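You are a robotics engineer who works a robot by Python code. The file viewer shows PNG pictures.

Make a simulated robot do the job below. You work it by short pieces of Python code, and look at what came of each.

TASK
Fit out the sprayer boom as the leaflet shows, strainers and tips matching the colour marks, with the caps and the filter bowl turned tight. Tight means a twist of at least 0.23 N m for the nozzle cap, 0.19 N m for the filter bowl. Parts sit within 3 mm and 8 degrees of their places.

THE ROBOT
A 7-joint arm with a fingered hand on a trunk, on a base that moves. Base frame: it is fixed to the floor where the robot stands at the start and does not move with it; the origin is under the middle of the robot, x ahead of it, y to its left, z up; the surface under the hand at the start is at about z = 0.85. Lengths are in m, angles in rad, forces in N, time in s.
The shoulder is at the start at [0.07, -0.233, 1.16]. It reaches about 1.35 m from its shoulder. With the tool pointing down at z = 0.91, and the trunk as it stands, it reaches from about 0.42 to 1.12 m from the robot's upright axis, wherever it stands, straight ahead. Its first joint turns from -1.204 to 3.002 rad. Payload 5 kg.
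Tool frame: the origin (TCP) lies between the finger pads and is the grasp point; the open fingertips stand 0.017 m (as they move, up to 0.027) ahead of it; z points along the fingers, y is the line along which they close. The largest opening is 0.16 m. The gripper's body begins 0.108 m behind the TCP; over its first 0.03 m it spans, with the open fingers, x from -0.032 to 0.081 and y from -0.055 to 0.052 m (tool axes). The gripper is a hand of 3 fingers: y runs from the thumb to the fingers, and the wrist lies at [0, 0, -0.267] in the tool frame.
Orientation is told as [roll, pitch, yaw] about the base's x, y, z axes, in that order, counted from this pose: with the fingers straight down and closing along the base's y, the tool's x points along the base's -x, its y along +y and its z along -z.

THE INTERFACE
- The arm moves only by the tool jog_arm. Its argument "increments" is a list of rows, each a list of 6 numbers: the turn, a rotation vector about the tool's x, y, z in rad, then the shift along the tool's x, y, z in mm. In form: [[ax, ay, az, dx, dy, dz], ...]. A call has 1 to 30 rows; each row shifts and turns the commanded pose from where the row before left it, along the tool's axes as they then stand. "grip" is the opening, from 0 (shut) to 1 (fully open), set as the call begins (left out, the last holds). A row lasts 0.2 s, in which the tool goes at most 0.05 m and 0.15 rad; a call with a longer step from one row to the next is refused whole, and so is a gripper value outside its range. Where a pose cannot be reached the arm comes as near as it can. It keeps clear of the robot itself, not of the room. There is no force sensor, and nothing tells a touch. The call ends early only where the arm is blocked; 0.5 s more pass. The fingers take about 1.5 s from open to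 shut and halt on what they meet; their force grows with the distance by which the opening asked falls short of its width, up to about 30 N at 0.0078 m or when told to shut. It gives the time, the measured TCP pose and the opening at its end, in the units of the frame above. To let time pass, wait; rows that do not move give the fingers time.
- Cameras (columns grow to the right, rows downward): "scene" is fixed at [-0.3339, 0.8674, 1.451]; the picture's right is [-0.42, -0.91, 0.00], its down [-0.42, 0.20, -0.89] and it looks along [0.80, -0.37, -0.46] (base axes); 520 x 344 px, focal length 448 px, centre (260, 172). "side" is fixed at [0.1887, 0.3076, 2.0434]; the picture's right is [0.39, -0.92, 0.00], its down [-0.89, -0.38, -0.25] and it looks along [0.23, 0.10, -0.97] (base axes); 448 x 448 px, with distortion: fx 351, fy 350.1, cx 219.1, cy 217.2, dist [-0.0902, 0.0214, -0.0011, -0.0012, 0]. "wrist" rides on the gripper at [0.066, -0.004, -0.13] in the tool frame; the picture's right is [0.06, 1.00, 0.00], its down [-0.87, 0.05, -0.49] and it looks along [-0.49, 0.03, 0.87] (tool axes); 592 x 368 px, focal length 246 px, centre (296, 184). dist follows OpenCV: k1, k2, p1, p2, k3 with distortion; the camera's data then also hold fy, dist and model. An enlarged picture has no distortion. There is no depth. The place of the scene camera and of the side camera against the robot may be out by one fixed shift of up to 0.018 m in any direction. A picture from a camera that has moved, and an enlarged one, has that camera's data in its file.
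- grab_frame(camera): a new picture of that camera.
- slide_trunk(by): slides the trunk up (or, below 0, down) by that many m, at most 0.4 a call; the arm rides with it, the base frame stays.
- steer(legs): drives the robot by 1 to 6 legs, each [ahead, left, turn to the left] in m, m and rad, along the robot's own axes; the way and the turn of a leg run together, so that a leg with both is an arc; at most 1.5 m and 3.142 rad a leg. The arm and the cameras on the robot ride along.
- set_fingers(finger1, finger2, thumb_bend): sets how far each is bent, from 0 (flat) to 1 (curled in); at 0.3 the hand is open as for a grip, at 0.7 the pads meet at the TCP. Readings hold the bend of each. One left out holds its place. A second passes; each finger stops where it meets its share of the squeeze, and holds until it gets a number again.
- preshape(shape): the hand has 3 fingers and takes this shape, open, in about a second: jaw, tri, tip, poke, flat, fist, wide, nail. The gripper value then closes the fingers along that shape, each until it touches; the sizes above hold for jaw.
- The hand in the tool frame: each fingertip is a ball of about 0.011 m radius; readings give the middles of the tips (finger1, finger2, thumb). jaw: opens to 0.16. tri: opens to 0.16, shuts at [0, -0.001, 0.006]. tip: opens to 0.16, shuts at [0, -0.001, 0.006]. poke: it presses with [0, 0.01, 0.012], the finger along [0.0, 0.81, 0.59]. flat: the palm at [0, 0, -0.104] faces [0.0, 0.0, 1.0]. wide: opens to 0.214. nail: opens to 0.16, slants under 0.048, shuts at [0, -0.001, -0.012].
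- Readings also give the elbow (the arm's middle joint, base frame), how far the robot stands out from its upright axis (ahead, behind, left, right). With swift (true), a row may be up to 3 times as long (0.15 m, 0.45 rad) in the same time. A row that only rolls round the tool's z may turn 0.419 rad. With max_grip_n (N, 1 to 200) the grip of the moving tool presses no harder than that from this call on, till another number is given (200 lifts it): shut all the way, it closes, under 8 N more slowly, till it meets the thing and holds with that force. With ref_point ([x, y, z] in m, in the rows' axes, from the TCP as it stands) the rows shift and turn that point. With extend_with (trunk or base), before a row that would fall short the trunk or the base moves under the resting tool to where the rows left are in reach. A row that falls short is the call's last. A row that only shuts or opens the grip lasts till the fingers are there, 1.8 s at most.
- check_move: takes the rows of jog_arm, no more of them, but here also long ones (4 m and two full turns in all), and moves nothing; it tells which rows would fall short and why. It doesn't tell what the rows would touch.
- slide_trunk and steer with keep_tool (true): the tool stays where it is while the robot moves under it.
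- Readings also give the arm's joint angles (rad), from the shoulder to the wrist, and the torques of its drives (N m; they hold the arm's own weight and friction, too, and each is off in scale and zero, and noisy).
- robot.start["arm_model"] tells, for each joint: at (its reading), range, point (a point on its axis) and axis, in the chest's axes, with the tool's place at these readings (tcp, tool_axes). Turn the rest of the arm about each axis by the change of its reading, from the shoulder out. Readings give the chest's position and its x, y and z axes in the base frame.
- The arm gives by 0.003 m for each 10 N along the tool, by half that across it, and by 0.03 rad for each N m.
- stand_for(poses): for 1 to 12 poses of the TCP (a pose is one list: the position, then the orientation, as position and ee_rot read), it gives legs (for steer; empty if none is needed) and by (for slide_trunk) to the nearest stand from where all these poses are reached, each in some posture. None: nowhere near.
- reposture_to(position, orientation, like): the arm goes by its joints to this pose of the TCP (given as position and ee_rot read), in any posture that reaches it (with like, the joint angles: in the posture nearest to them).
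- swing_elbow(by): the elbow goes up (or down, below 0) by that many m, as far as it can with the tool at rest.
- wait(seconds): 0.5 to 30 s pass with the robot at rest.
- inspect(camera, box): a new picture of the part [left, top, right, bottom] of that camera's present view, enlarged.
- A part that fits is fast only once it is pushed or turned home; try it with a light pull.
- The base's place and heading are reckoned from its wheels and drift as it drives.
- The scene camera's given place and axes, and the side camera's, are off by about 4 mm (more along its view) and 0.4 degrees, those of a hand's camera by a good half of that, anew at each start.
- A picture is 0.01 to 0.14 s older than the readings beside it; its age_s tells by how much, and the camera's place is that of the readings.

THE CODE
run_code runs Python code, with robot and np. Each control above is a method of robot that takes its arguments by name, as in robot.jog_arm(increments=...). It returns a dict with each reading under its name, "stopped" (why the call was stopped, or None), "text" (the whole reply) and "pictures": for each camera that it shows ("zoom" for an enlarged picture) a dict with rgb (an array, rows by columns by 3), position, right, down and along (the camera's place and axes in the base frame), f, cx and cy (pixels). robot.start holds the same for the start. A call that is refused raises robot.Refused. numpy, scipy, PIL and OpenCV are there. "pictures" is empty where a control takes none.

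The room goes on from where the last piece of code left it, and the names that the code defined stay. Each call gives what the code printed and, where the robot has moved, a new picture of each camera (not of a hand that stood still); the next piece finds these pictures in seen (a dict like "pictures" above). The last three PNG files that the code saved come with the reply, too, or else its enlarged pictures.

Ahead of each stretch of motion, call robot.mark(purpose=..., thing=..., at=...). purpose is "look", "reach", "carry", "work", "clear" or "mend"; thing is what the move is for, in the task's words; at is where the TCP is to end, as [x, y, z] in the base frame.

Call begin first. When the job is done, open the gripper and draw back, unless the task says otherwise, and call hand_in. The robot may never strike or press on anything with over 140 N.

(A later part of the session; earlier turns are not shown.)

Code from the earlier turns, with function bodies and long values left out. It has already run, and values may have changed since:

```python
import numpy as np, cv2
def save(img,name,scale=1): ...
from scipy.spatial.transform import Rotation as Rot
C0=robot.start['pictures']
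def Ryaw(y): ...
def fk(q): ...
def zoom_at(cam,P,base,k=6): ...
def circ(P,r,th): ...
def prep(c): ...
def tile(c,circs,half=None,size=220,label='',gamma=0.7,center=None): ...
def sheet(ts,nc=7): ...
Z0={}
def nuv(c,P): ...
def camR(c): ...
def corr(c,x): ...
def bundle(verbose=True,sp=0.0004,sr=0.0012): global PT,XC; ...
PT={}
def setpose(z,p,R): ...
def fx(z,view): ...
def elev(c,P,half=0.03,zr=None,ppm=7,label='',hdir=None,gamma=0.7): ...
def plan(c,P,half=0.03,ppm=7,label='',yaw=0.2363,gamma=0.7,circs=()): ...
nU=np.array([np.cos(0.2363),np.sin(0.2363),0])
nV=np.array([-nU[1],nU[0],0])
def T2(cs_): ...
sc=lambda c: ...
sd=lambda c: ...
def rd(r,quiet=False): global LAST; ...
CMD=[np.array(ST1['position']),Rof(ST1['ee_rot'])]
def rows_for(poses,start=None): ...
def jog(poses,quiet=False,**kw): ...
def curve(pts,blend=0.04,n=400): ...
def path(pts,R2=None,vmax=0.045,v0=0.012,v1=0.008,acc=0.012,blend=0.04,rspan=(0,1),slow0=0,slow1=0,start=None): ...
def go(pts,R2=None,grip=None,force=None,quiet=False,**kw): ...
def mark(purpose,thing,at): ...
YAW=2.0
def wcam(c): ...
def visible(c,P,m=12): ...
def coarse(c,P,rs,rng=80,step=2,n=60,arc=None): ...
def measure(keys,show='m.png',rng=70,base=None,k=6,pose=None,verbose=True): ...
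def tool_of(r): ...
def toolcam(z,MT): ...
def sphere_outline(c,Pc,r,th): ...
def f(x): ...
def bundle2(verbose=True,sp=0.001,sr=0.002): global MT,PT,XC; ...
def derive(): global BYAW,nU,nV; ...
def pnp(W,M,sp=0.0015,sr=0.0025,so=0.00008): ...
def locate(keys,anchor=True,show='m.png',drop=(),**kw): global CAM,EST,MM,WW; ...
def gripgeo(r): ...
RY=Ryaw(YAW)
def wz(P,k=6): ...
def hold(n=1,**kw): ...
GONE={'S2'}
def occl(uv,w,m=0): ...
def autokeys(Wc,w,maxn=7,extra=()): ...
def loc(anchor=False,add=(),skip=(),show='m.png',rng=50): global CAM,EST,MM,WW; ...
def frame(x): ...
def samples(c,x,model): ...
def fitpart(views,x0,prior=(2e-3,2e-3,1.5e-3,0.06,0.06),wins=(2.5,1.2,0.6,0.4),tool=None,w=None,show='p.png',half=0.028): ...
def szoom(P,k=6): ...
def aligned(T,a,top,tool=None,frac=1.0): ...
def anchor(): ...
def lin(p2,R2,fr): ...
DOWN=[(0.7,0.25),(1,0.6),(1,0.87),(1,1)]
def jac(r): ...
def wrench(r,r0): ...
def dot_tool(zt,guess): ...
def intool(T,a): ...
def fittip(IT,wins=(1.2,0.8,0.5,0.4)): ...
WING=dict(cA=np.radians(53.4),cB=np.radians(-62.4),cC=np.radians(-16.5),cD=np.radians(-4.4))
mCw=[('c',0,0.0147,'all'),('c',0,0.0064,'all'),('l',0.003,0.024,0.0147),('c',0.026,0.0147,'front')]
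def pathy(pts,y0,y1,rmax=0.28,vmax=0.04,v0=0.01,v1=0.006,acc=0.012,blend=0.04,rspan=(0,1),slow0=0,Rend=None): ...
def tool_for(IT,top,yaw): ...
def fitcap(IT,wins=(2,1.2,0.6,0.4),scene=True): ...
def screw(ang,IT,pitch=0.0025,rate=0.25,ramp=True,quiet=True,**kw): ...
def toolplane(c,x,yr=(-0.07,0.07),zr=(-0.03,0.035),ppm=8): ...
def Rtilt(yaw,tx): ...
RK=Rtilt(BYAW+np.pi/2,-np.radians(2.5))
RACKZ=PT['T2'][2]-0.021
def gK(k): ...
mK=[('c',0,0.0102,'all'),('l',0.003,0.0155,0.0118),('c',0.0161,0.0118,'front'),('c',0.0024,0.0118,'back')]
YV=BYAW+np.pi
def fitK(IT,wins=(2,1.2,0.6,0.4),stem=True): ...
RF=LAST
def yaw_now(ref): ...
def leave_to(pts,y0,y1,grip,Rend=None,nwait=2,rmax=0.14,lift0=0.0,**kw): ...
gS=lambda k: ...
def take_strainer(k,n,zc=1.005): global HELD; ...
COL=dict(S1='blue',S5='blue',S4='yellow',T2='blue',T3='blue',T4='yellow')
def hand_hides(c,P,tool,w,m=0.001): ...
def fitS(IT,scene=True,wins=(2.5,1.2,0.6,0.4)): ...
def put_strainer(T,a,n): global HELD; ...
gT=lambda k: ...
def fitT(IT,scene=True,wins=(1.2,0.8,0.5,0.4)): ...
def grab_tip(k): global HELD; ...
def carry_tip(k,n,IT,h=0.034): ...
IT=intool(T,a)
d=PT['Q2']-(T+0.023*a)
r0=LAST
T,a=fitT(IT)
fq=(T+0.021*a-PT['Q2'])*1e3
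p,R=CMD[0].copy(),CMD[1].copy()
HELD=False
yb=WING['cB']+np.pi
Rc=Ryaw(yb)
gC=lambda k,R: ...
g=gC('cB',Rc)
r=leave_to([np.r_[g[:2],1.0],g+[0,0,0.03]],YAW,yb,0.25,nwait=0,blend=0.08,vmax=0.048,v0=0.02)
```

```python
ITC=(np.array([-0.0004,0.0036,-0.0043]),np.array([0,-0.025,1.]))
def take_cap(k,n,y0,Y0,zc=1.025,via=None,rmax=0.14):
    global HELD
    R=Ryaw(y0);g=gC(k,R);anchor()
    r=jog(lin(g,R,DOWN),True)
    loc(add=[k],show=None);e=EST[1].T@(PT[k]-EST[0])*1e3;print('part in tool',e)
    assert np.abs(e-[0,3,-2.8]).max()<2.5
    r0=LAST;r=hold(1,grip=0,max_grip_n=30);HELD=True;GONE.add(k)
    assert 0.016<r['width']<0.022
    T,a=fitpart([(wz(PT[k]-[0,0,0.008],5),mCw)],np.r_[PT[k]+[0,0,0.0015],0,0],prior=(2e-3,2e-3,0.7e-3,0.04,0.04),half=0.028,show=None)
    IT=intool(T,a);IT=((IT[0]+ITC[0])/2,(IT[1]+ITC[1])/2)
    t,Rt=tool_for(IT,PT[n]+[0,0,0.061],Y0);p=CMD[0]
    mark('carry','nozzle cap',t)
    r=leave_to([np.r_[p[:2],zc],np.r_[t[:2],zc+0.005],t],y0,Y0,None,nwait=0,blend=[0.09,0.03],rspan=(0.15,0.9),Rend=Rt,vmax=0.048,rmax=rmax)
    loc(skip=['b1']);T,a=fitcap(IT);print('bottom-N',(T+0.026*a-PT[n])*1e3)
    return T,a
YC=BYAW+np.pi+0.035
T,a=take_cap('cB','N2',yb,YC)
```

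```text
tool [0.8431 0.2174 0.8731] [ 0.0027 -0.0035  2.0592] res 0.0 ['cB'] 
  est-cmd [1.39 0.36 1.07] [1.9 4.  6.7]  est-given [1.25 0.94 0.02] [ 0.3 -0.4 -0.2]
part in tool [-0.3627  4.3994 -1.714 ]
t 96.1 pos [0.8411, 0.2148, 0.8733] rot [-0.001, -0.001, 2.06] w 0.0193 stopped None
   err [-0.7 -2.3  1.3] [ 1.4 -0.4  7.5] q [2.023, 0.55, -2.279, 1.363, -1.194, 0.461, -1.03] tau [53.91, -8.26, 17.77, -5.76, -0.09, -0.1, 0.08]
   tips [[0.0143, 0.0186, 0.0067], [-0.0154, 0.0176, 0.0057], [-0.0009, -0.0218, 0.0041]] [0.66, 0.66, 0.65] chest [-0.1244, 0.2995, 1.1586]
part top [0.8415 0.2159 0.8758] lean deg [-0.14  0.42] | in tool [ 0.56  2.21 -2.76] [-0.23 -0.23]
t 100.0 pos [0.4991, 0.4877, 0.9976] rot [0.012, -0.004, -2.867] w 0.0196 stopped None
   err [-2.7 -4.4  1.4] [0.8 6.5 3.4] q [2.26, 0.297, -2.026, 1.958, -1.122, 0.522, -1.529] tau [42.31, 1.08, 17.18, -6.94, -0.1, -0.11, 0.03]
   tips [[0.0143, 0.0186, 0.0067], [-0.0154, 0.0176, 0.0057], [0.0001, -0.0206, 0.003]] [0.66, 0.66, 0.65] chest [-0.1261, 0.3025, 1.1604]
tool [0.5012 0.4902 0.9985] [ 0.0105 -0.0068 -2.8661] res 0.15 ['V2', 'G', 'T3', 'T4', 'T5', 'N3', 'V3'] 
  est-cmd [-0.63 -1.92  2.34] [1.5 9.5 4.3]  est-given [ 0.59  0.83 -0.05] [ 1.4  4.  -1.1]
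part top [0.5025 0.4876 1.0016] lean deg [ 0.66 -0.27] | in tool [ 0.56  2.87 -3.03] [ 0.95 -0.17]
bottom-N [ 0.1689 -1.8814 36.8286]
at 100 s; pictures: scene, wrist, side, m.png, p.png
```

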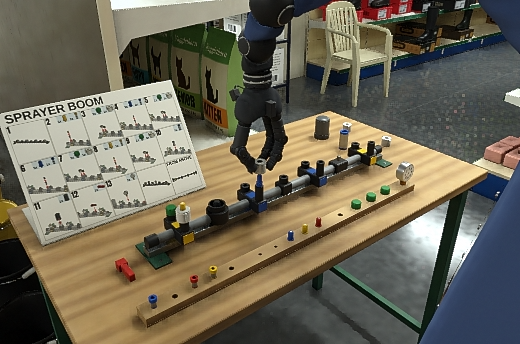

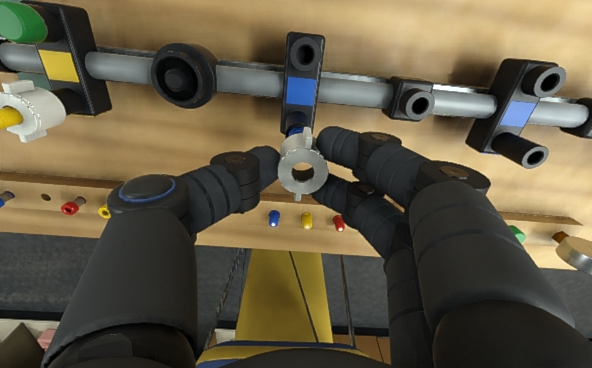

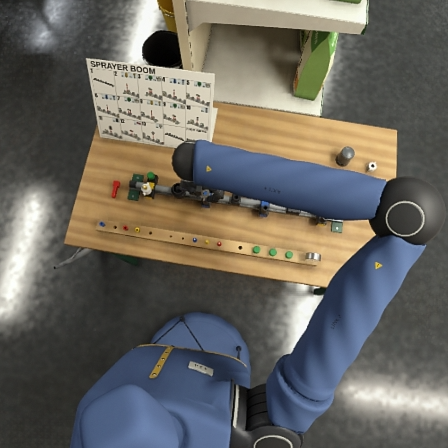

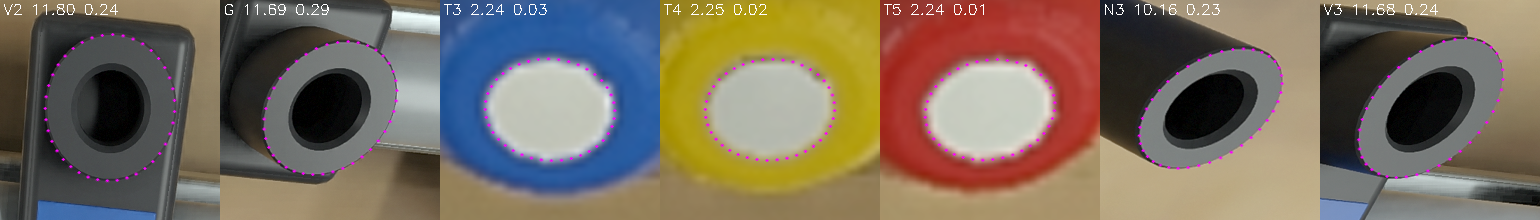

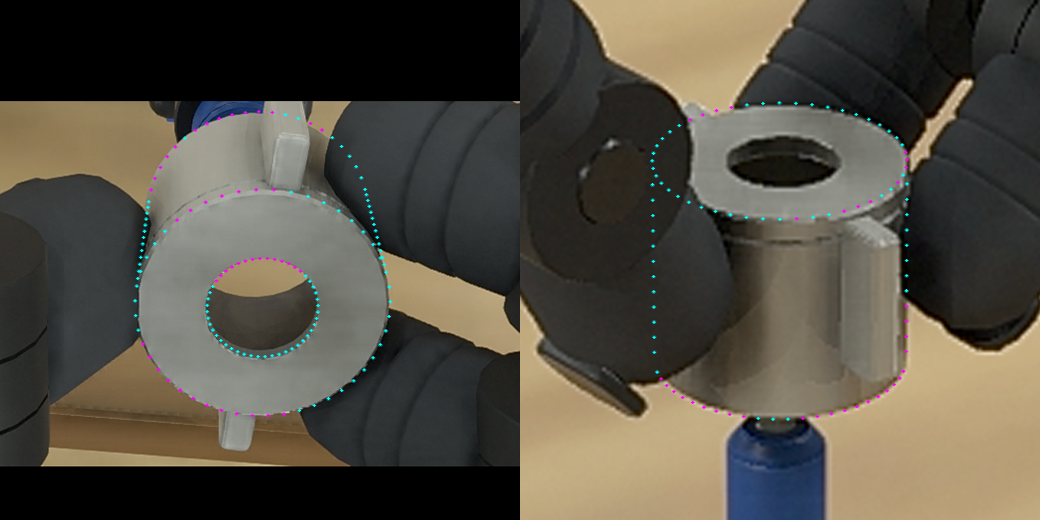

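```python
def seat_cap(T,a,n):
    global RF
    IT=intool(T,a);anchor();RF=LAST
    p1,R1=aligned(T,a,PT[n]+[0,0,0.0265],frac=0.6)
    r=jog(lin(p1,R1,[(0.7,0.15),(1,0.4),(1,0.65),(1,0.82),(1,0.93),(1,1)]),True)
    F=wrench(r,RF);print('F',F)
    loc(skip=['b1'],show=None);T,a=fitcap(IT,wins=(1.2,0.8,0.4));b=(T+0.026*a-PT[n])*1e3;print('bottom-N',b)
    assert np.linalg.norm(F)<4 and np.hypot(*b[:2])<1.6
    IT=intool(T,a);anchor();RF=LAST
    p1=CMD[0]+(PT[n]+[0,0,0.0143]-T)-a*[1,1,0]*0.02
    r=jog(lin(p1,CMD[1],[(1,0.15),(1,0.42),(1,0.7),(1,0.9),(1,1)]),True)
    print('F',wrench(r,RF))
    loc(skip=['b1'],show=None);T,a=fitcap(IT,wins=(1.2,0.8,0.4));print('top-N',(T-PT[n])*1e3)
    return T,a
T,a=seat_cap(T,a,'N2')
```

```text
F [0.3877 0.0645 1.0738]
tool [0.5002 0.4917 0.9611] [ 0.011  -0.0087 -2.8657] res 0.23 ['V2', 'G', 'T3', 'T4', 'T5', 'S3'] 
  est-cmd [-1.07 -0.33 -1.09] [-3.9 -5.1  0.4]  est-given [-0.46  0.18  0.18] [-0.7  4.2  0. ]
part top [0.5015 0.4887 0.9643] lean deg [1.49 0.6 ] | in tool [ 0.37  3.21 -3.1 ] [ 2.1 -0.8]
bottom-N [-0.5034 -0.4224 -0.495 ]
F [-0.6838  0.4469 -4.6052]
tool [0.5012 0.4919 0.9516] [ 0.0103 -0.0086 -2.8661] res 0.36 ['V2', 'G', 'T3', 'T4', 'T5', 'S3'] 
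  est-cmd [ 0.36 -0.22  1.68] [ 0.8  0.1 -0.4]  est-given [ 0.43 -1.02  0.15] [ 1.5  3.  -0.8]
part top [0.5027 0.4893 0.9551] lean deg [ 0.15 -0.06] | in tool [ 0.7   2.98 -3.42] [ 0.62 -0.49]
top-N [ 0.1065 -0.1168 16.2939]
at 103 s; pictures: scene, wrist, side, p.png
```

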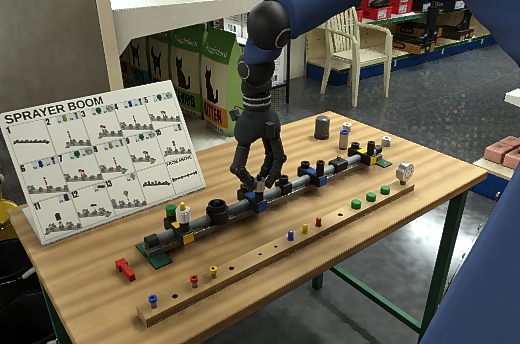

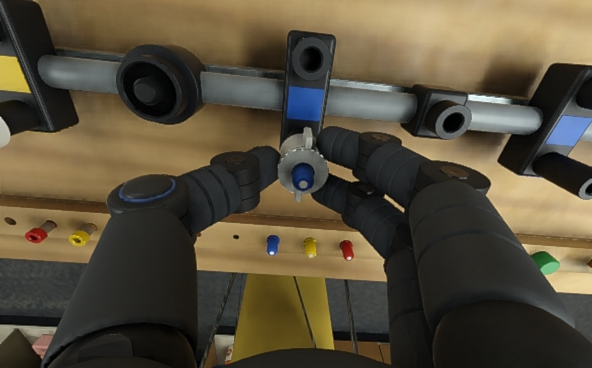

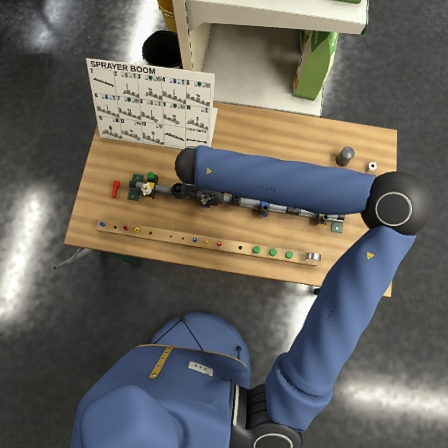

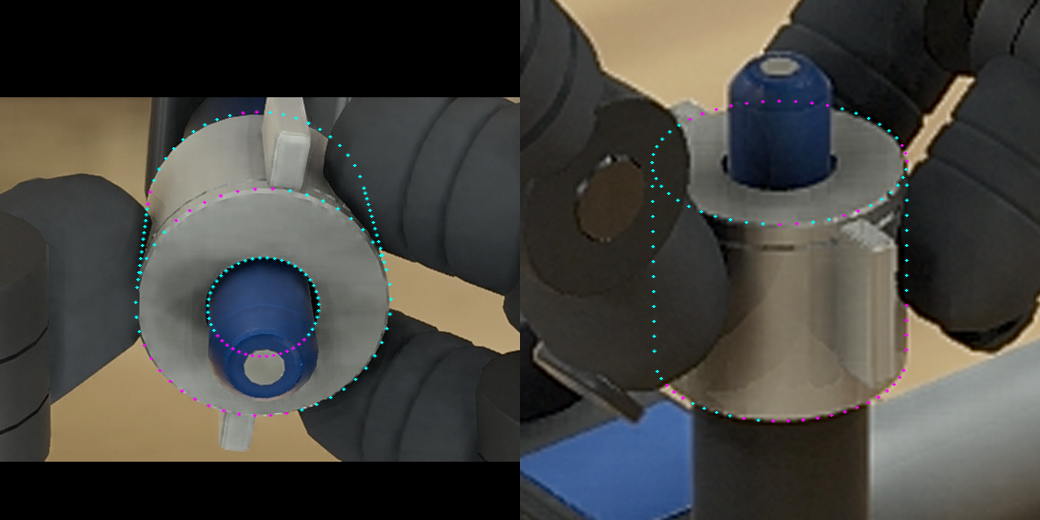

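```python
IT=intool(T,a)
mark('work','nozzle cap',CMD[0]-[0,0,0.0012])
tot=1.3;r=screw(tot,IT,pitch=0.005,rate=0.145,ramp=False)
while r['joint torques'][6]<0.42 and tot<1.9:
    r=screw(0.12,IT,pitch=0.003,rate=0.145);tot+=0.12
print(tot)
loc(skip=['b1'],show=None);T,a=fitcap(IT,wins=(1.5,0.8,0.4));print('top-N',(T-PT['N2'])*1e3)
```

```text
turn 1.30 t 105.2 j7 -0.25 tau7 0.16 F [ 0.3  1.4 -3.5] w 0.0192 yaw err -0.0 None
turn 0.12 t 105.8 j7 -0.14 tau7 0.21 F [ 1.4  2.7 -1.9] w 0.0191 yaw err 0.002 None
turn 0.12 t 106.4 j7 -0.021 tau7 0.27 F [ 4.   2.2 -2.3] w 0.0191 yaw err 0.006 None
turn 0.12 t 107.0 j7 0.093 tau7 0.4 F [ 1.7  3.4 -3. ] w 0.0191 yaw err 0.01 None
turn 0.12 t 107.6 j7 0.211 tau7 0.4 F [ 2.1  2.  -2.1] w 0.019 yaw err 0.01 None
turn 0.12 t 108.4 j7 0.335 tau7 0.58 F [ 5.5  3.6 -3.7] w 0.0188 yaw err 0.012 None
1.9000000000000004
tool [0.5058 0.4887 0.9491] [ 0.0164 -0.0098  1.532 ] res 0.04 ['T3', 'T4'] 
  est-cmd [ 0.41 -1.43  0.52] [ 1.3  5.3 14.5]  est-given [ 0.62 -0.88  1.35] [0.9 0.3 1.9]
part top [0.5027 0.4893 0.9531] lean deg [-0.04 -0.11] | in tool [-0.6   3.19 -3.94] [ 0.67 -0.9 ]
top-N [ 0.0307 -0.0693 14.3566]
at 108 s; pictures: scene, wrist, side, p.png
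```

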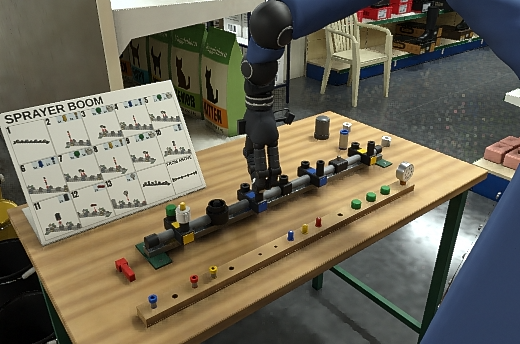

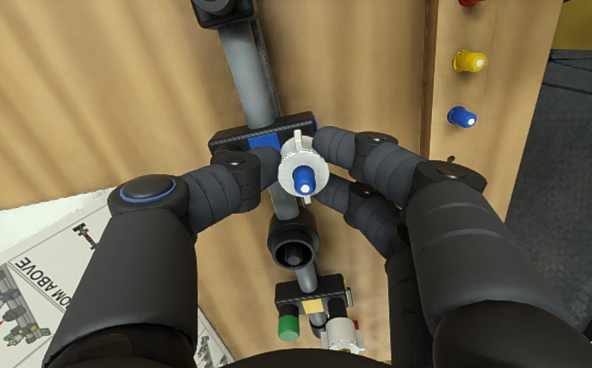

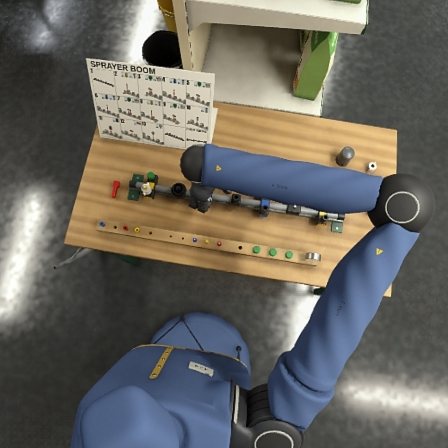

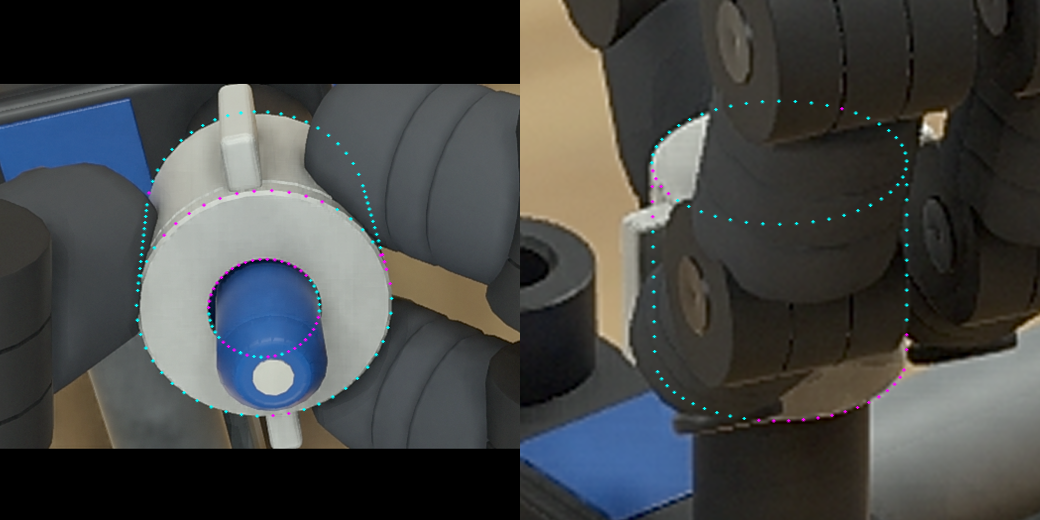

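```python
GONE.add('Q2')
g=gK('K2');p=CMD[0];y0=yaw_now(1.5)
mark('reach','green check valve',g)
r=leave_to([np.r_[p[:2],1.015],np.r_[g[:2],1.0],g+[0,0,0.022]],y0,BYAW+np.pi/2,0.26,Rend=RK,blend=[0.025,0.07],rspan=(0.25,0.9),nwait=2,vmax=0.048)
HELD=False
loc(skip=['b1'])
def wingangle(T,cams):
    ims=[plan(c,T,yaw=BYAW,half=0.028) for c in cams];return np.hstack(ims)
C2=PT['N2']+[0,0,0.0144]
def measK(k):
    T,a=fitpart([(wz(PT[k]-[0,0,0.006]),mK),(sc(Z0['scene',k]),mK)],np.r_[PT[k],0,0],prior=(1e-3,1e-3,0.3e-3,0.005,0.005),wins=(1,0.5,0.4),half=0.022,w=0.3)
    print(k,(T-PT[k])*1e3);PT[k][:2]=T[:2]
measK('K2')
save(wingangle(C2,[szoom(C2),sd(zoom_at('side',C2,sd(C0['side'])))]),'b.png')
```

```text
t 112.2 pos [0.4225, 0.2678, 0.9105] rot [0.042, -0.001, 1.804] w 0.0428 stopped None
   err [-0.1 -2.5 -0.2] [ 1.4 -1.4 -3. ] q [2.175, 0.712, -2.025, 2.382, -1.22, 0.319, 0.075] tau [35.96, -9.49, 16.65, -2.45, -0.06, 0.01, 0.07]
   tips [[0.0153, 0.0316, 0.0055], [-0.0149, 0.0323, 0.0057], [0.0, -0.0327, 0.004]] [0.6, 0.59, 0.59] chest [-0.1251, 0.299, 1.1594]
tool [0.4234 0.2701 0.91  ] [ 0.0438 -0.002   1.8036] res 0.05 ['T5', 'T4', 'T3'] 
  est-cmd [ 0.81 -0.22 -0.75] [ 1.9  0.6 -3.4]  est-given [1.9  1.07 0.8 ] [ 1.2 -0.4  0.1]
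part top [0.4195 0.2693 0.8855] lean deg [ 0.87 -1.08] | in tool [-0.11  2.93 24.62] [ 1.37 -3.11]
K2 [-0.0791 -0.2613  0.0374]
at 112 s; pictures: scene, wrist, side, m.png, p.png, b.png
```

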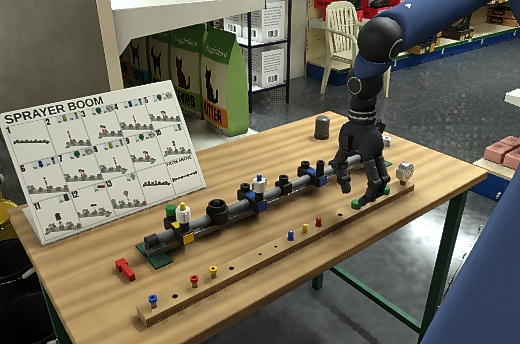

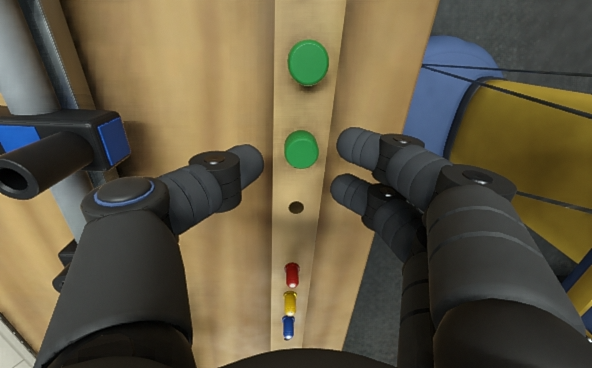

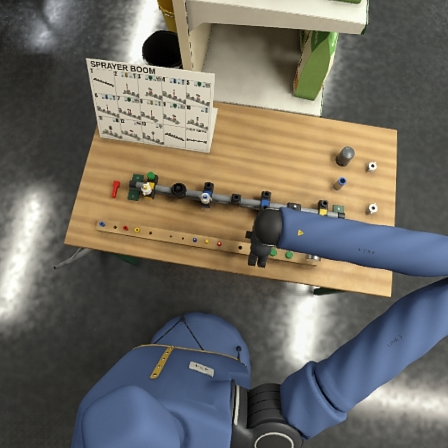

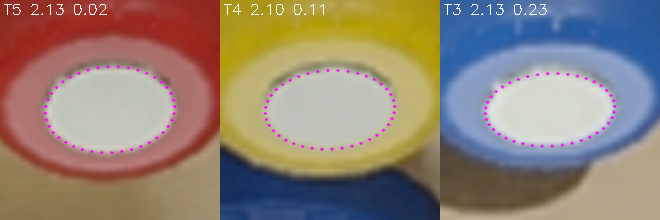

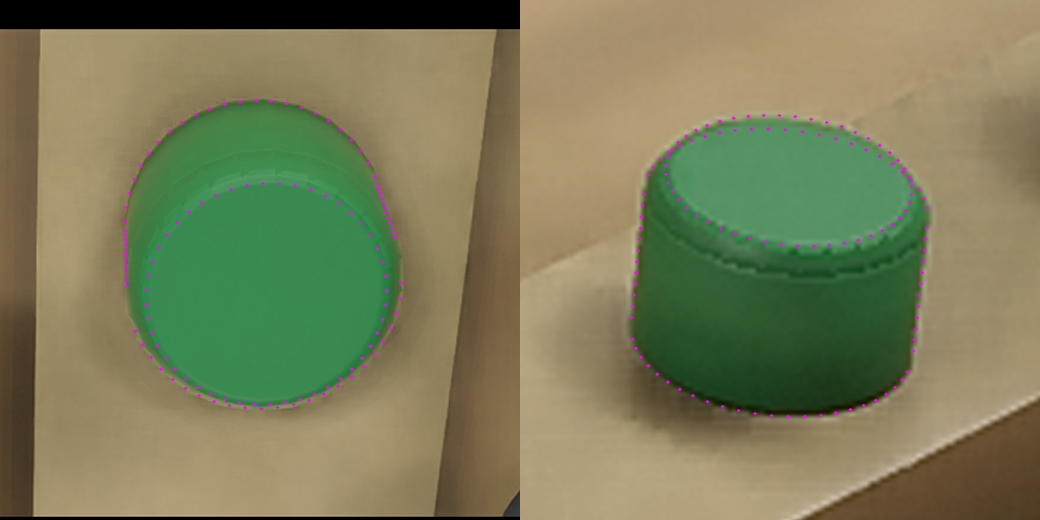

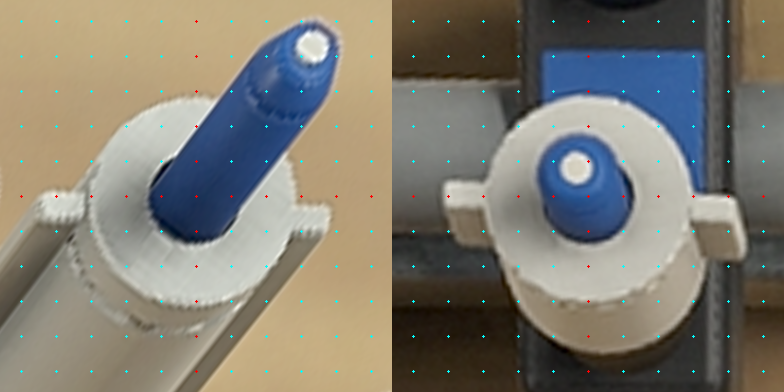

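```python
ITK=(np.array([-0.0002,0.0038,0.002]),np.array([0.005,-0.048,1.]))
def take_green(k,v,zc=0.995,side=-1):
    global HELD
    g=gK(k);anchor()
    r=jog(lin(g,RK,DOWN),True,grip=0.19)
    loc(skip=['b1'],show=None);e=EST[1].T@(PT[k]-EST[0])*1e3;print('part in tool',e,'z over rack',(EST[0][2]-RACKZ)*1e3)
    assert np.abs(e-[0,3,3.2]).max()<1.8
    r0=LAST;r=hold(1,grip=0,max_grip_n=15);HELD=True;GONE.add(k);print('F',wrench(r,r0))
    assert 0.010<r['width']<0.017
    t,Rt=tool_for(ITK,PT[v]+[0,0,0.035],YV);p=CMD[0]
    mark('carry','green check valve',t)
    r=leave_to([np.r_[p[:2],zc],np.r_[(t+side*nV*0.07)[:2],zc],np.r_[t[:2],zc-0.005],t],BYAW+np.pi/2,YV,None,nwait=0,v0=0.005,slow0=0.008,blend=[0.075,0.05,0.03],rspan=(0.12,0.8),Rend=Rt,vmax=0.045)
    loc(skip=['b1']);T,a=fitK(ITK,stem=False);print('stem end-V',(T+0.028*a-PT[v])*1e3)
    save(elev(szoom(T),PT[v],half=0.03,zr=(0.905,0.96),ppm=9),'b.png')
    return T,a
T,a=take_green('K2','V2')
```

```text
tool [0.4228 0.2706 0.8891] [ 0.0414 -0.003   1.8118] res 0.02 ['T5', 'T4'] 
  est-cmd [0.28 0.53 0.35] [ 3.5 -1.4  4.8]  est-given [ 0.67 -0.16 -0.12] [ 0.1 -0.2 -1. ]
part in tool [0.4474 3.3745 3.7475] z over rack 20.04800005048679
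t 114.9 pos [0.4206, 0.2694, 0.8888] rot [0.042, 0.0, 1.812] w 0.0154 stopped None
   err [-1.9 -0.7  0.1] [ 0.4 -1.6  5. ] q [2.147, 0.705, -2.051, 2.384, -1.199, 0.271, 0.07] tau [35.83, -9.63, 16.34, -2.09, -0.09, -0.02, 0.08]
   tips [[0.0147, 0.0175, 0.0058], [-0.0154, 0.0157, 0.0061], [0.0, -0.018, 0.0048]] [0.66, 0.67, 0.66] chest [-0.1245, 0.2999, 1.1591]
F [-0.0803  0.02   -0.2128]
t 119.2 pos [0.5549, 0.5079, 0.9522] rot [0.053, -0.004, -2.903] w 0.0137 stopped None
   err [-1.2  1.6  0.6] [-4.6 -2.1  2.5] q [2.175, 0.237, -2.068, 1.82, -1.159, 0.483, -1.595] tau [46.32, 2.38, 17.44, -6.29, -0.21, -0.12, 0.07]
   tips [[0.0147, 0.0175, 0.0058], [-0.0154, 0.0157, 0.0061], [0.0004, -0.017, 0.0035]] [0.67, 0.67, 0.67] chest [-0.1257, 0.302, 1.1593]
tool [0.5549 0.5088 0.9517] [ 0.053  -0.0072 -2.9002] res 0.14 ['T3', 'T4', 'V3', 'T5', 'N3', 'S3'] 
  est-cmd [-1.29  2.48  0.12] [-5.3  1.   5.3]  est-given [1.51 0.77 0.58] [0.  3.2 1.2]
part top [0.5564 0.5044 0.9493] lean deg [ 4.36 -2.28] | in tool [0.52 4.45 2.72] [4.09 0.22]
stem end-V [1.7067 0.8734 6.5524]
at 119 s; pictures: scene, wrist, side, m.png, p.png, b.png
```

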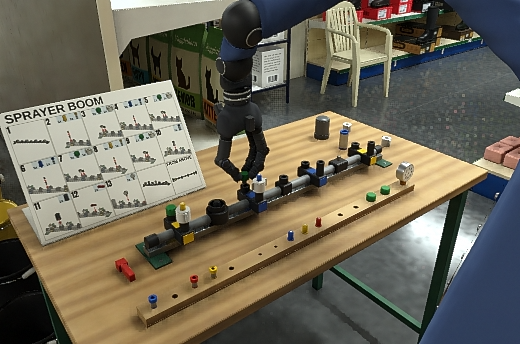

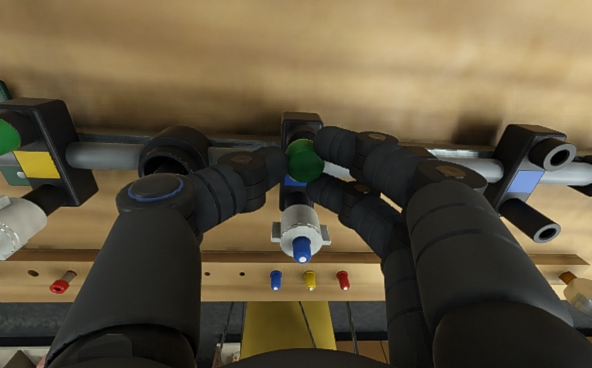

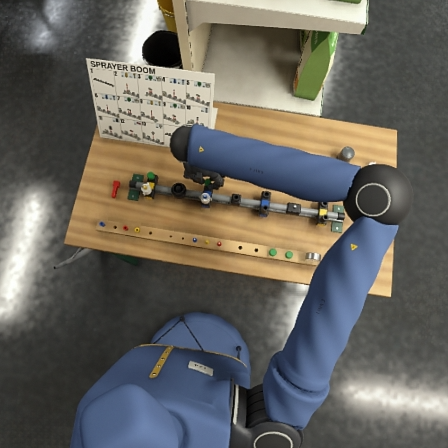

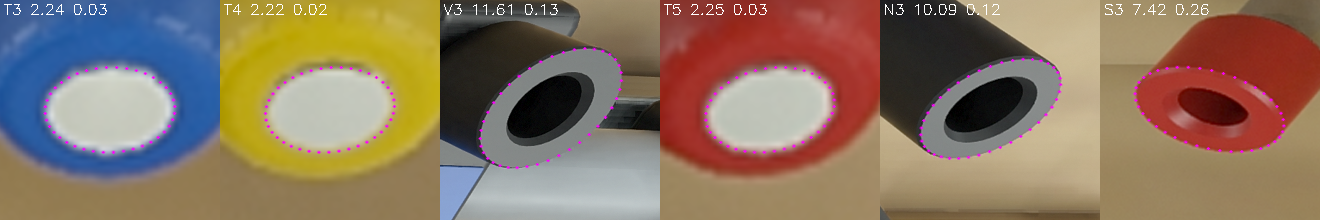

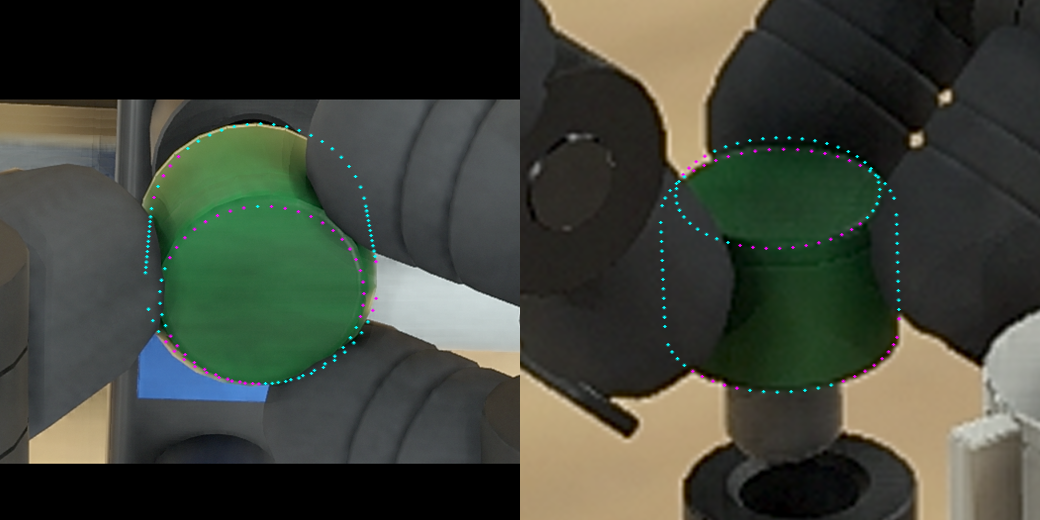

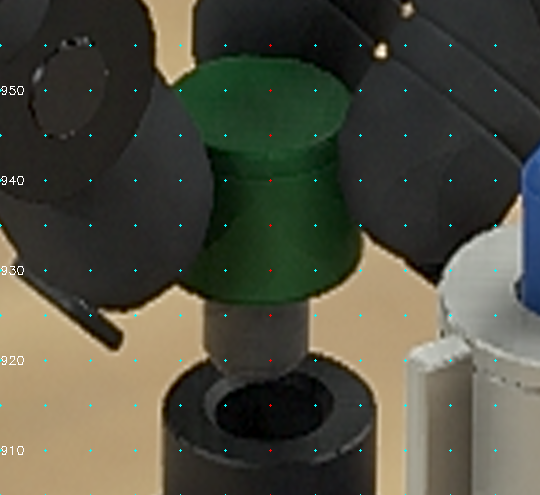

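```python
mKw=[('c',0.0161,0.0118,'front'),('c',0.0016,0.0116,'back'),('l',0.003,0.0155,0.0118)]
mKsc=[('c',0,0.0104,'back'),('c',0.0161,0.0118,'front'),('l',0.008,0.0155,0.0118),('l',0.021,0.026,0.0058),('c',0.0024,0.0118,'front')]
def fitK(IT,wins=(1.5,1.0,0.6,0.4),stem=True):
    T0=EST[0]+EST[1]@IT[0];a0=EST[1]@IT[1]
    z=wz(T0-[0,0,0.006]);z['geo']=True;s=szoom(T0-[0,0,0.015]);s['geo']=True
    v=[(z,mKw),(s,mKsc if stem else mKsc[:3]+mKsc[4:])]
    return fitpart(v,np.r_[T0,a0[:2]/-a0[2]],prior=(2e-3,2e-3,1.5e-3,0.035,0.035),wins=wins,half=0.026,w=-1)
T,a=fitK(ITK);print('stem end-V',(T+0.028*a-PT['V2'])*1e3)
```

```text
part top [0.5571 0.5044 0.9488] lean deg [-1.29 -0.09] | in tool [1.18 4.67 3.2 ] [-0.87 -3.25]
stem end-V [-0.3573  1.8562  5.9814]
at 119 s; pictures: p.png
```

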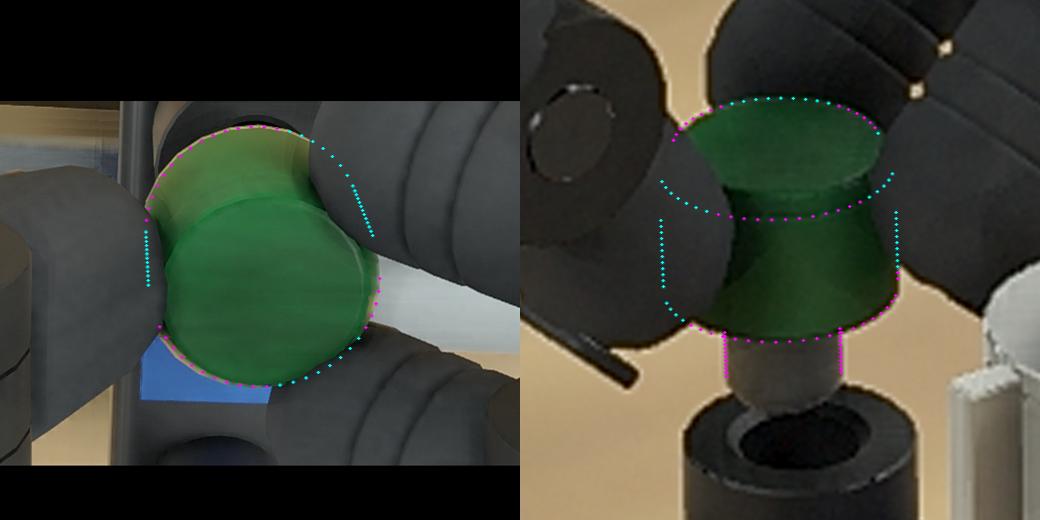

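```python
def put_green(T,a,v):
    global RF
    IT=intool(T,a);anchor();RF=LAST
    p1,R1=aligned(T,a,PT[v]+[0,0,0.0161+0.007],frac=0.5)
    p1=p1-(R1@IT[1])*[1,1,0]*0.024
    r=jog(lin(p1,R1,[(0.9,0.1),(1,0.35),(1,0.7),(1,1)]),True)
    F=wrench(r,RF);print('F',F)
    loc(skip=['b1'],show=None);T,a=fitK(IT,stem=False);b=(T+0.0161*a-PT[v])*1e3;print('bottom-V',b)
    assert np.linalg.norm(F)<6 and b[2]<9.5
    anchor();mark('work','green check valve',EST[0]-[0,0,b[2]/1e3])
    p1=CMD[0]-[0,0,b[2]/1e3+0.0055]-np.r_[b[:2],0]*0.0005
    r=jog(lin(p1,CMD[1],[(1,0.25),(1,0.5),(1,0.7),(1,0.87),(1,1)]),True,max_grip_n=30)
    print('F',wrench(r,RF))
    loc(skip=['b1'],show=None);T,a=fitK((IT[0]-[0,0,0.0012],IT[1]),stem=False);b=(T+0.0161*a-PT[v])*1e3;print('bottom-V',b)
    save(elev(szoom(T),PT[v],half=0.03,zr=(0.895,0.95),ppm=9),'b.png')
put_green(T,a,'V2')
```

```text
F [ 0.6463 -0.1184 -3.769 ]
tool [0.5543 0.5066 0.9421] [ 0.0494  0.0044 -2.9002] res 0.15 ['T3', 'T4', 'V3', 'T5', 'N3', 'S3'] 
  est-cmd [-0.47 -0.31  1.23] [ 5.4  0.9 -0. ]  est-given [ 0.13  0.59 -0.02] [-0.2  4.2  1.9]
part top [0.5568 0.5022 0.9393] lean deg [0.02 0.95] | in tool [1.35 4.67 2.98] [-0.01 -3.75]
bottom-V [-0.0376  0.037   8.4294]
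F [  1.7431  -1.5711 -13.2835]
tool [0.5543 0.5065 0.9333] [ 0.0481  0.01   -2.9   ] res 0.05 ['T3', 'T4', 'T5', 'S3'] 
  est-cmd [-0.06 -0.07  5.15] [ 2.6 -5.2  0.2]  est-given [ 0.16 -0.03  1.69] [-1.4  0.6  1. ]
part top [0.5567 0.5019 0.9315] lean deg [-0.36  2.32] | in tool [1.21 4.92 2.08] [-0.37 -5.08]
bottom-V [-0.2607  0.1057  0.5695]
at 121 s; pictures: scene, wrist, side, p.png, b.png
```

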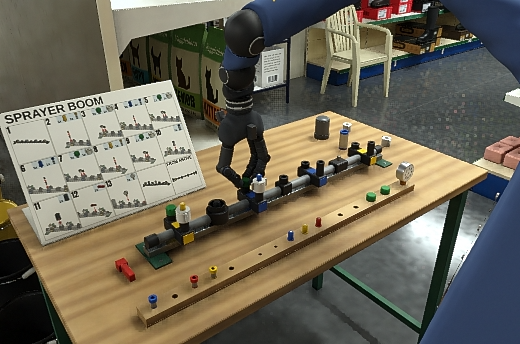

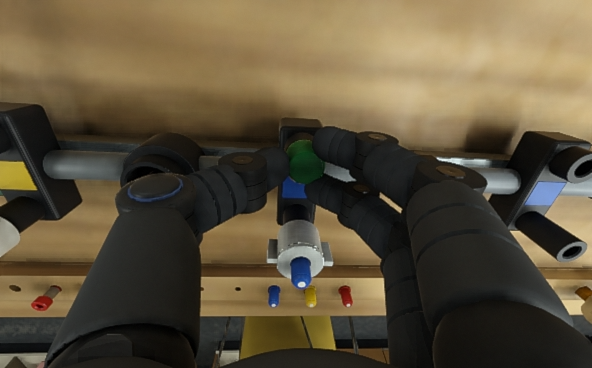

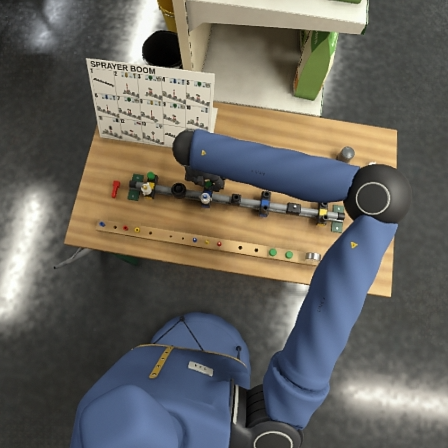

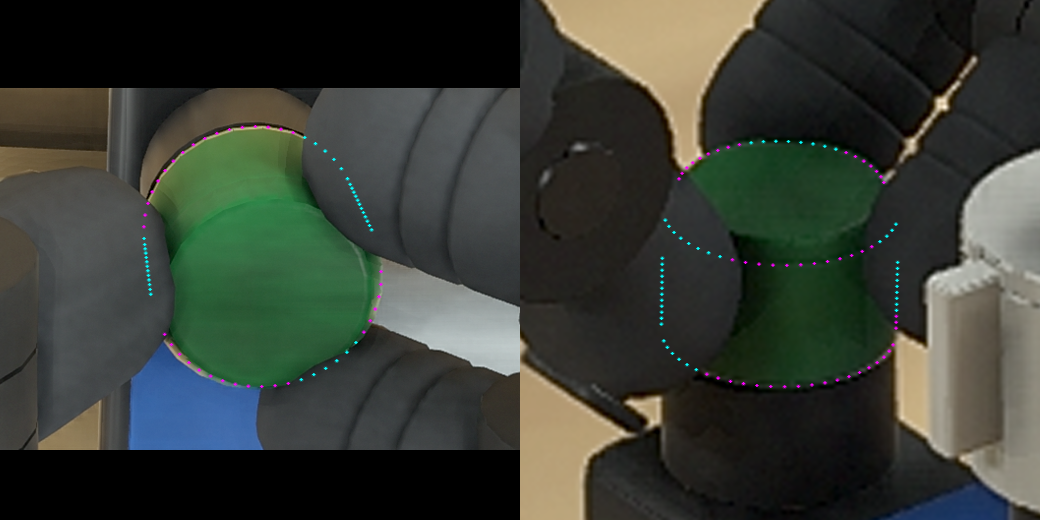

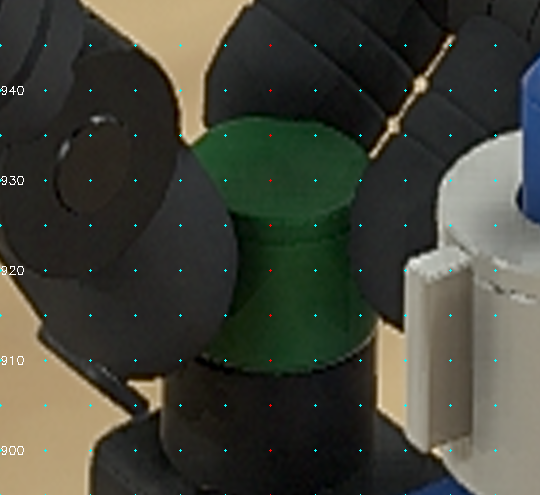

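```python
def push_more(d,v):
    r=jog(lin(CMD[0]-[0,0,d],CMD[1],[(1,0.6),(1,1)]),True);print('F',wrench(r,RF))
    loc(skip=['b1'],show=None);T,a=fitK((np.array([0.001,0.0048,0.0018]),ITK[1]),stem=False);b=(T+0.0161*a-PT[v])*1e3;print('bottom-V',b)
    save(elev(szoom(T),PT[v],half=0.03,zr=(0.895,0.95),ppm=9),'b.png')
push_more(0.003,'V2')
```

```text
F [  1.3587  -0.3166 -19.0856]
tool [0.5544 0.5067 0.9327] [ 0.0489  0.0107 -2.9002] res 0.05 ['T3', 'T4', 'T5', 'S3'] 
  est-cmd [0.04 0.12 7.56] [ 2. -6.  0.]  est-given [ 0.14 -0.14  1.64] [-1.3  0.7  0.9]
part top [0.5568 0.5021 0.9312] lean deg [-0.61  1.69] | in tool [1.26 4.95 1.77] [-0.81 -4.58]
bottom-V [-0.186   0.1184  0.2857]
at 122 s; pictures: scene, wrist, side, p.png, b.png
```

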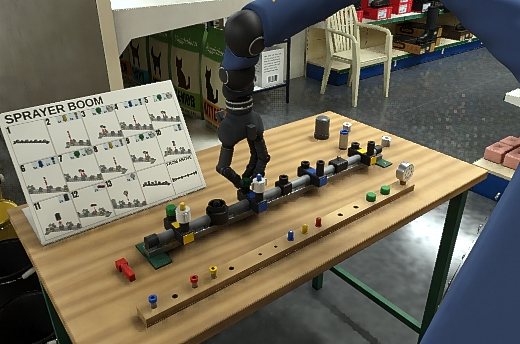

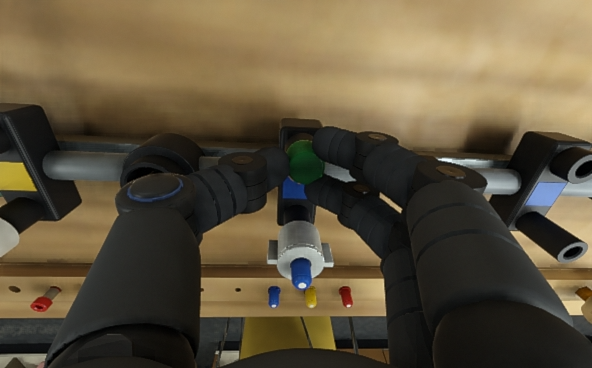

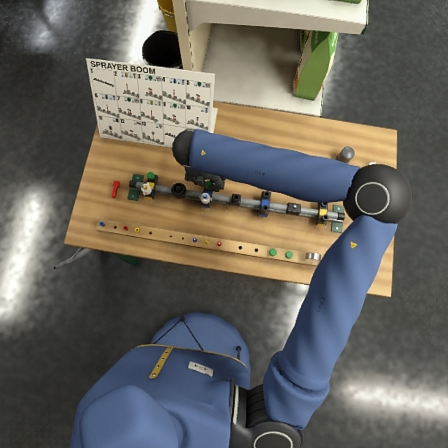

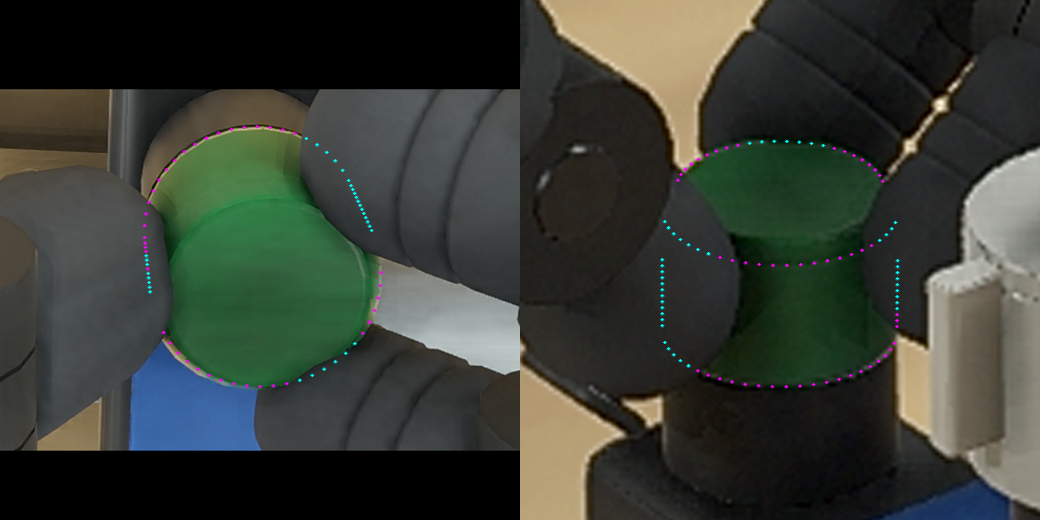

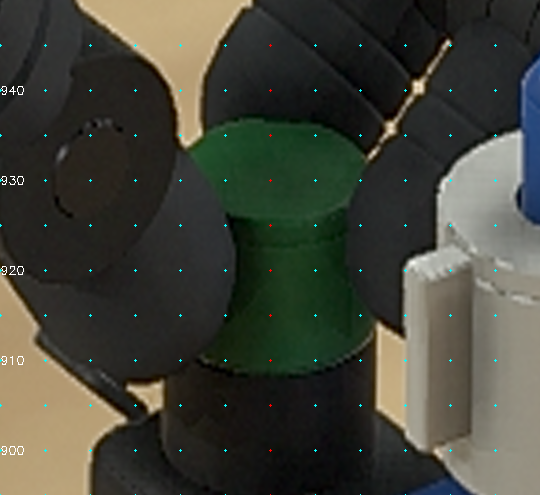

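```python
GONE.add('V2');GONE.add('b1')
g=gS('S1');p=CMD[0]
mark('reach','blue strainer',g)
r=leave_to([np.r_[p[:2],1.025],np.r_[(g+nU*0.03-nV*0.06)[:2],1.01],np.r_[g[:2],0.97],g+[0,0,0.024]],YV,YAW,0.17,blend=[0.03,0.06,0.03],rspan=(0.2,0.9),lift0=0.006,vmax=0.048)
HELD=False
loc(add=['S1'])
save(elev(szoom(PT['V2']),PT['V2'],half=0.04,zr=(0.89,0.96),ppm=8),'b.png')
```

```text
t 126.9 pos [0.3013, 0.7902, 0.9145] rot [-0.002, 0.001, 2.0] w 0.0277 stopped None
   err [ 2.7 -0.6 -2.8] [-0.1 -2.2  0. ] q [2.066, -0.253, -1.805, 1.658, -1.164, 0.44, 0.209] tau [40.74, 14.03, 18.39, -5.4, -0.06, -0.09, -0.03]
   tips [[0.0151, 0.0238, 0.0055], [-0.0148, 0.0244, 0.0066], [0.0001, -0.0247, 0.0042]] [0.63, 0.63, 0.63] chest [-0.1259, 0.3043, 1.1589]
tool [0.3014 0.7907 0.915 ] [-0.0001  0.0007  2.0008] res 0.0 ['S1'] 
  est-cmd [ 2.88 -0.06 -2.32] [-0.6 -0.4  0.8]  est-given [ 0.49  0.07 -0.09] [ 0.  -0.2 -0.1]
at 127 s; pictures: scene, wrist, side, m.png, b.png
```

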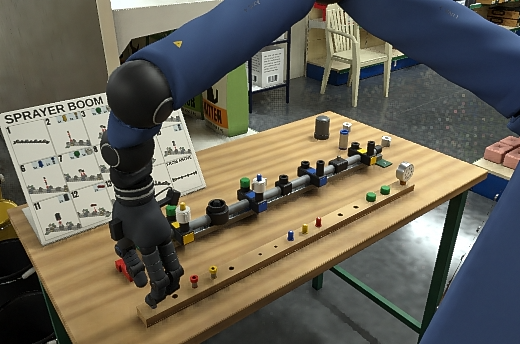

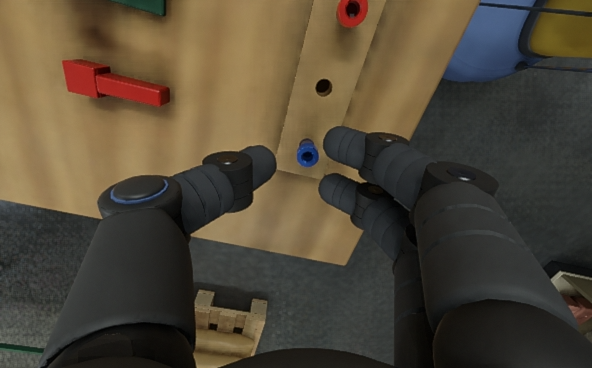

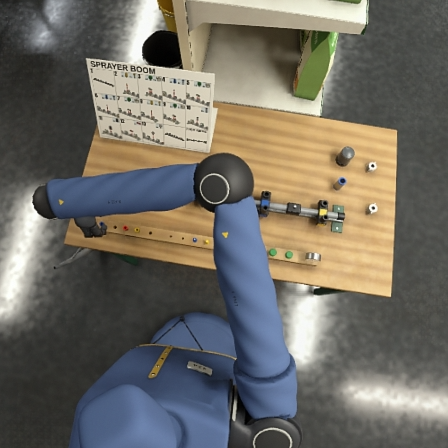

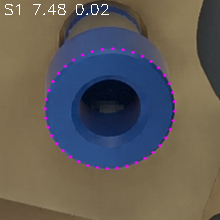

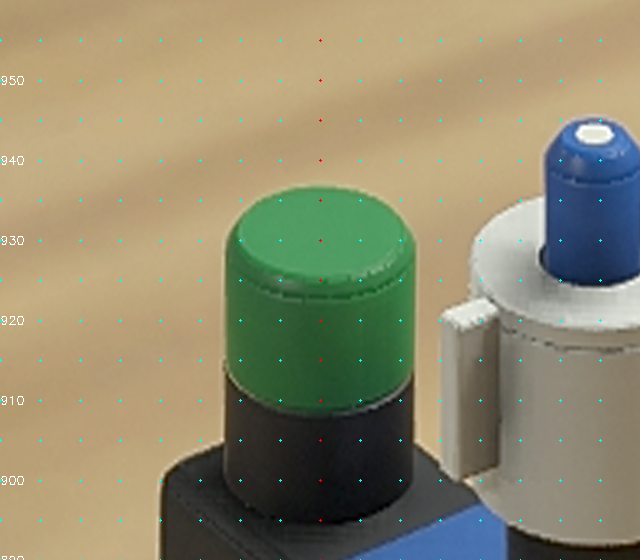

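```python
ITS=(np.array([0,0.005,0.002]),np.array([-0.005,-0.04,1.]))
def take_strainer(k,n,zc=1.012):
    global HELD
    g=gS(k)-RY@[0,0.0004,0];anchor()
    r=jog(lin(g,RY,DOWN),True,grip=0.11)
    loc(show=None,add=[k]);e=EST[1].T@(PT[k]-EST[0])*1e3;print('part in tool',e)
    assert np.abs(e-[0,4.7,2.5]).max()<1.8
    r0=LAST;r=hold(1,grip=0,max_grip_n=6);HELD=True;GONE.add(k);print('F',wrench(r,r0))
    assert 0.001<r['width']<0.008
    t,Rt=tool_for(ITS,PT[n]+[0,0,0.045],YAW)
    mark('carry',COL[k]+' strainer',t);p=CMD[0]
    r=leave_to([np.r_[p[:2],zc],np.r_[t[:2],zc+0.005],t],YAW,YAW,None,nwait=0,v0=0.006,slow0=0.012,blend=[0.08,0.05],vmax=0.048,Rend=Rt,rspan=(0.3,0.8))
    loc();T,a=fitS(ITS,wins=(1.8,1.0,0.6,0.4));print('end-N',(T+a*0.036-PT[n])*1e3)
    return T,a
mSs=[('l',0.022,0.031,0.005),('c',0.037,0.0033,'front')]
T,a=take_strainer('S1','N3')
```

```text
tool [0.2983 0.79   0.8928] [-0.001   0.0004  2.0012] res 0.0 ['S1'] 
  est-cmd [-0.63 -0.88 -0.52] [ 0.1 -1.1  1.2]  est-given [ 0.79  0.46 -0.01] [ 0.2 -0.3 -0.1]
part in tool [-0.5442  3.7578  1.9738]
t 129.4 pos [0.2981, 0.7886, 0.8921] rot [-0.002, 0.001, 2.0] w 0.0008 stopped None
   err [-0.8 -2.3 -1.2] [-0.1 -2.2  0. ] q [2.04, -0.26, -1.82, 1.667, -1.155, 0.408, 0.22] tau [40.51, 12.77, 18.23, -5.35, -0.05, -0.08, 0.09]
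   tips [[0.0149, 0.0098, 0.0054], [-0.0145, 0.0096, 0.0063], [-0.0004, -0.0131, 0.0051]] [0.7, 0.7, 0.7] chest [-0.1259, 0.3043, 1.1589]
F [ 0.39    0.2922 -1.6754]
Traceback (most recent call last):
  File "code77", line 16, in <module>
    T,a=take_strainer('S1','N3')
        ~~~~~~~~~~~~~^^^^^^^^^^^
  File "code77", line 9, in take_strainer
    assert 0.001<r['width']<0.008
           ^^^^^^^^^^^^^^^^^^^^^^
AssertionError
at 129 s; pictures: scene, wrist, side, 735_zoom.png
```

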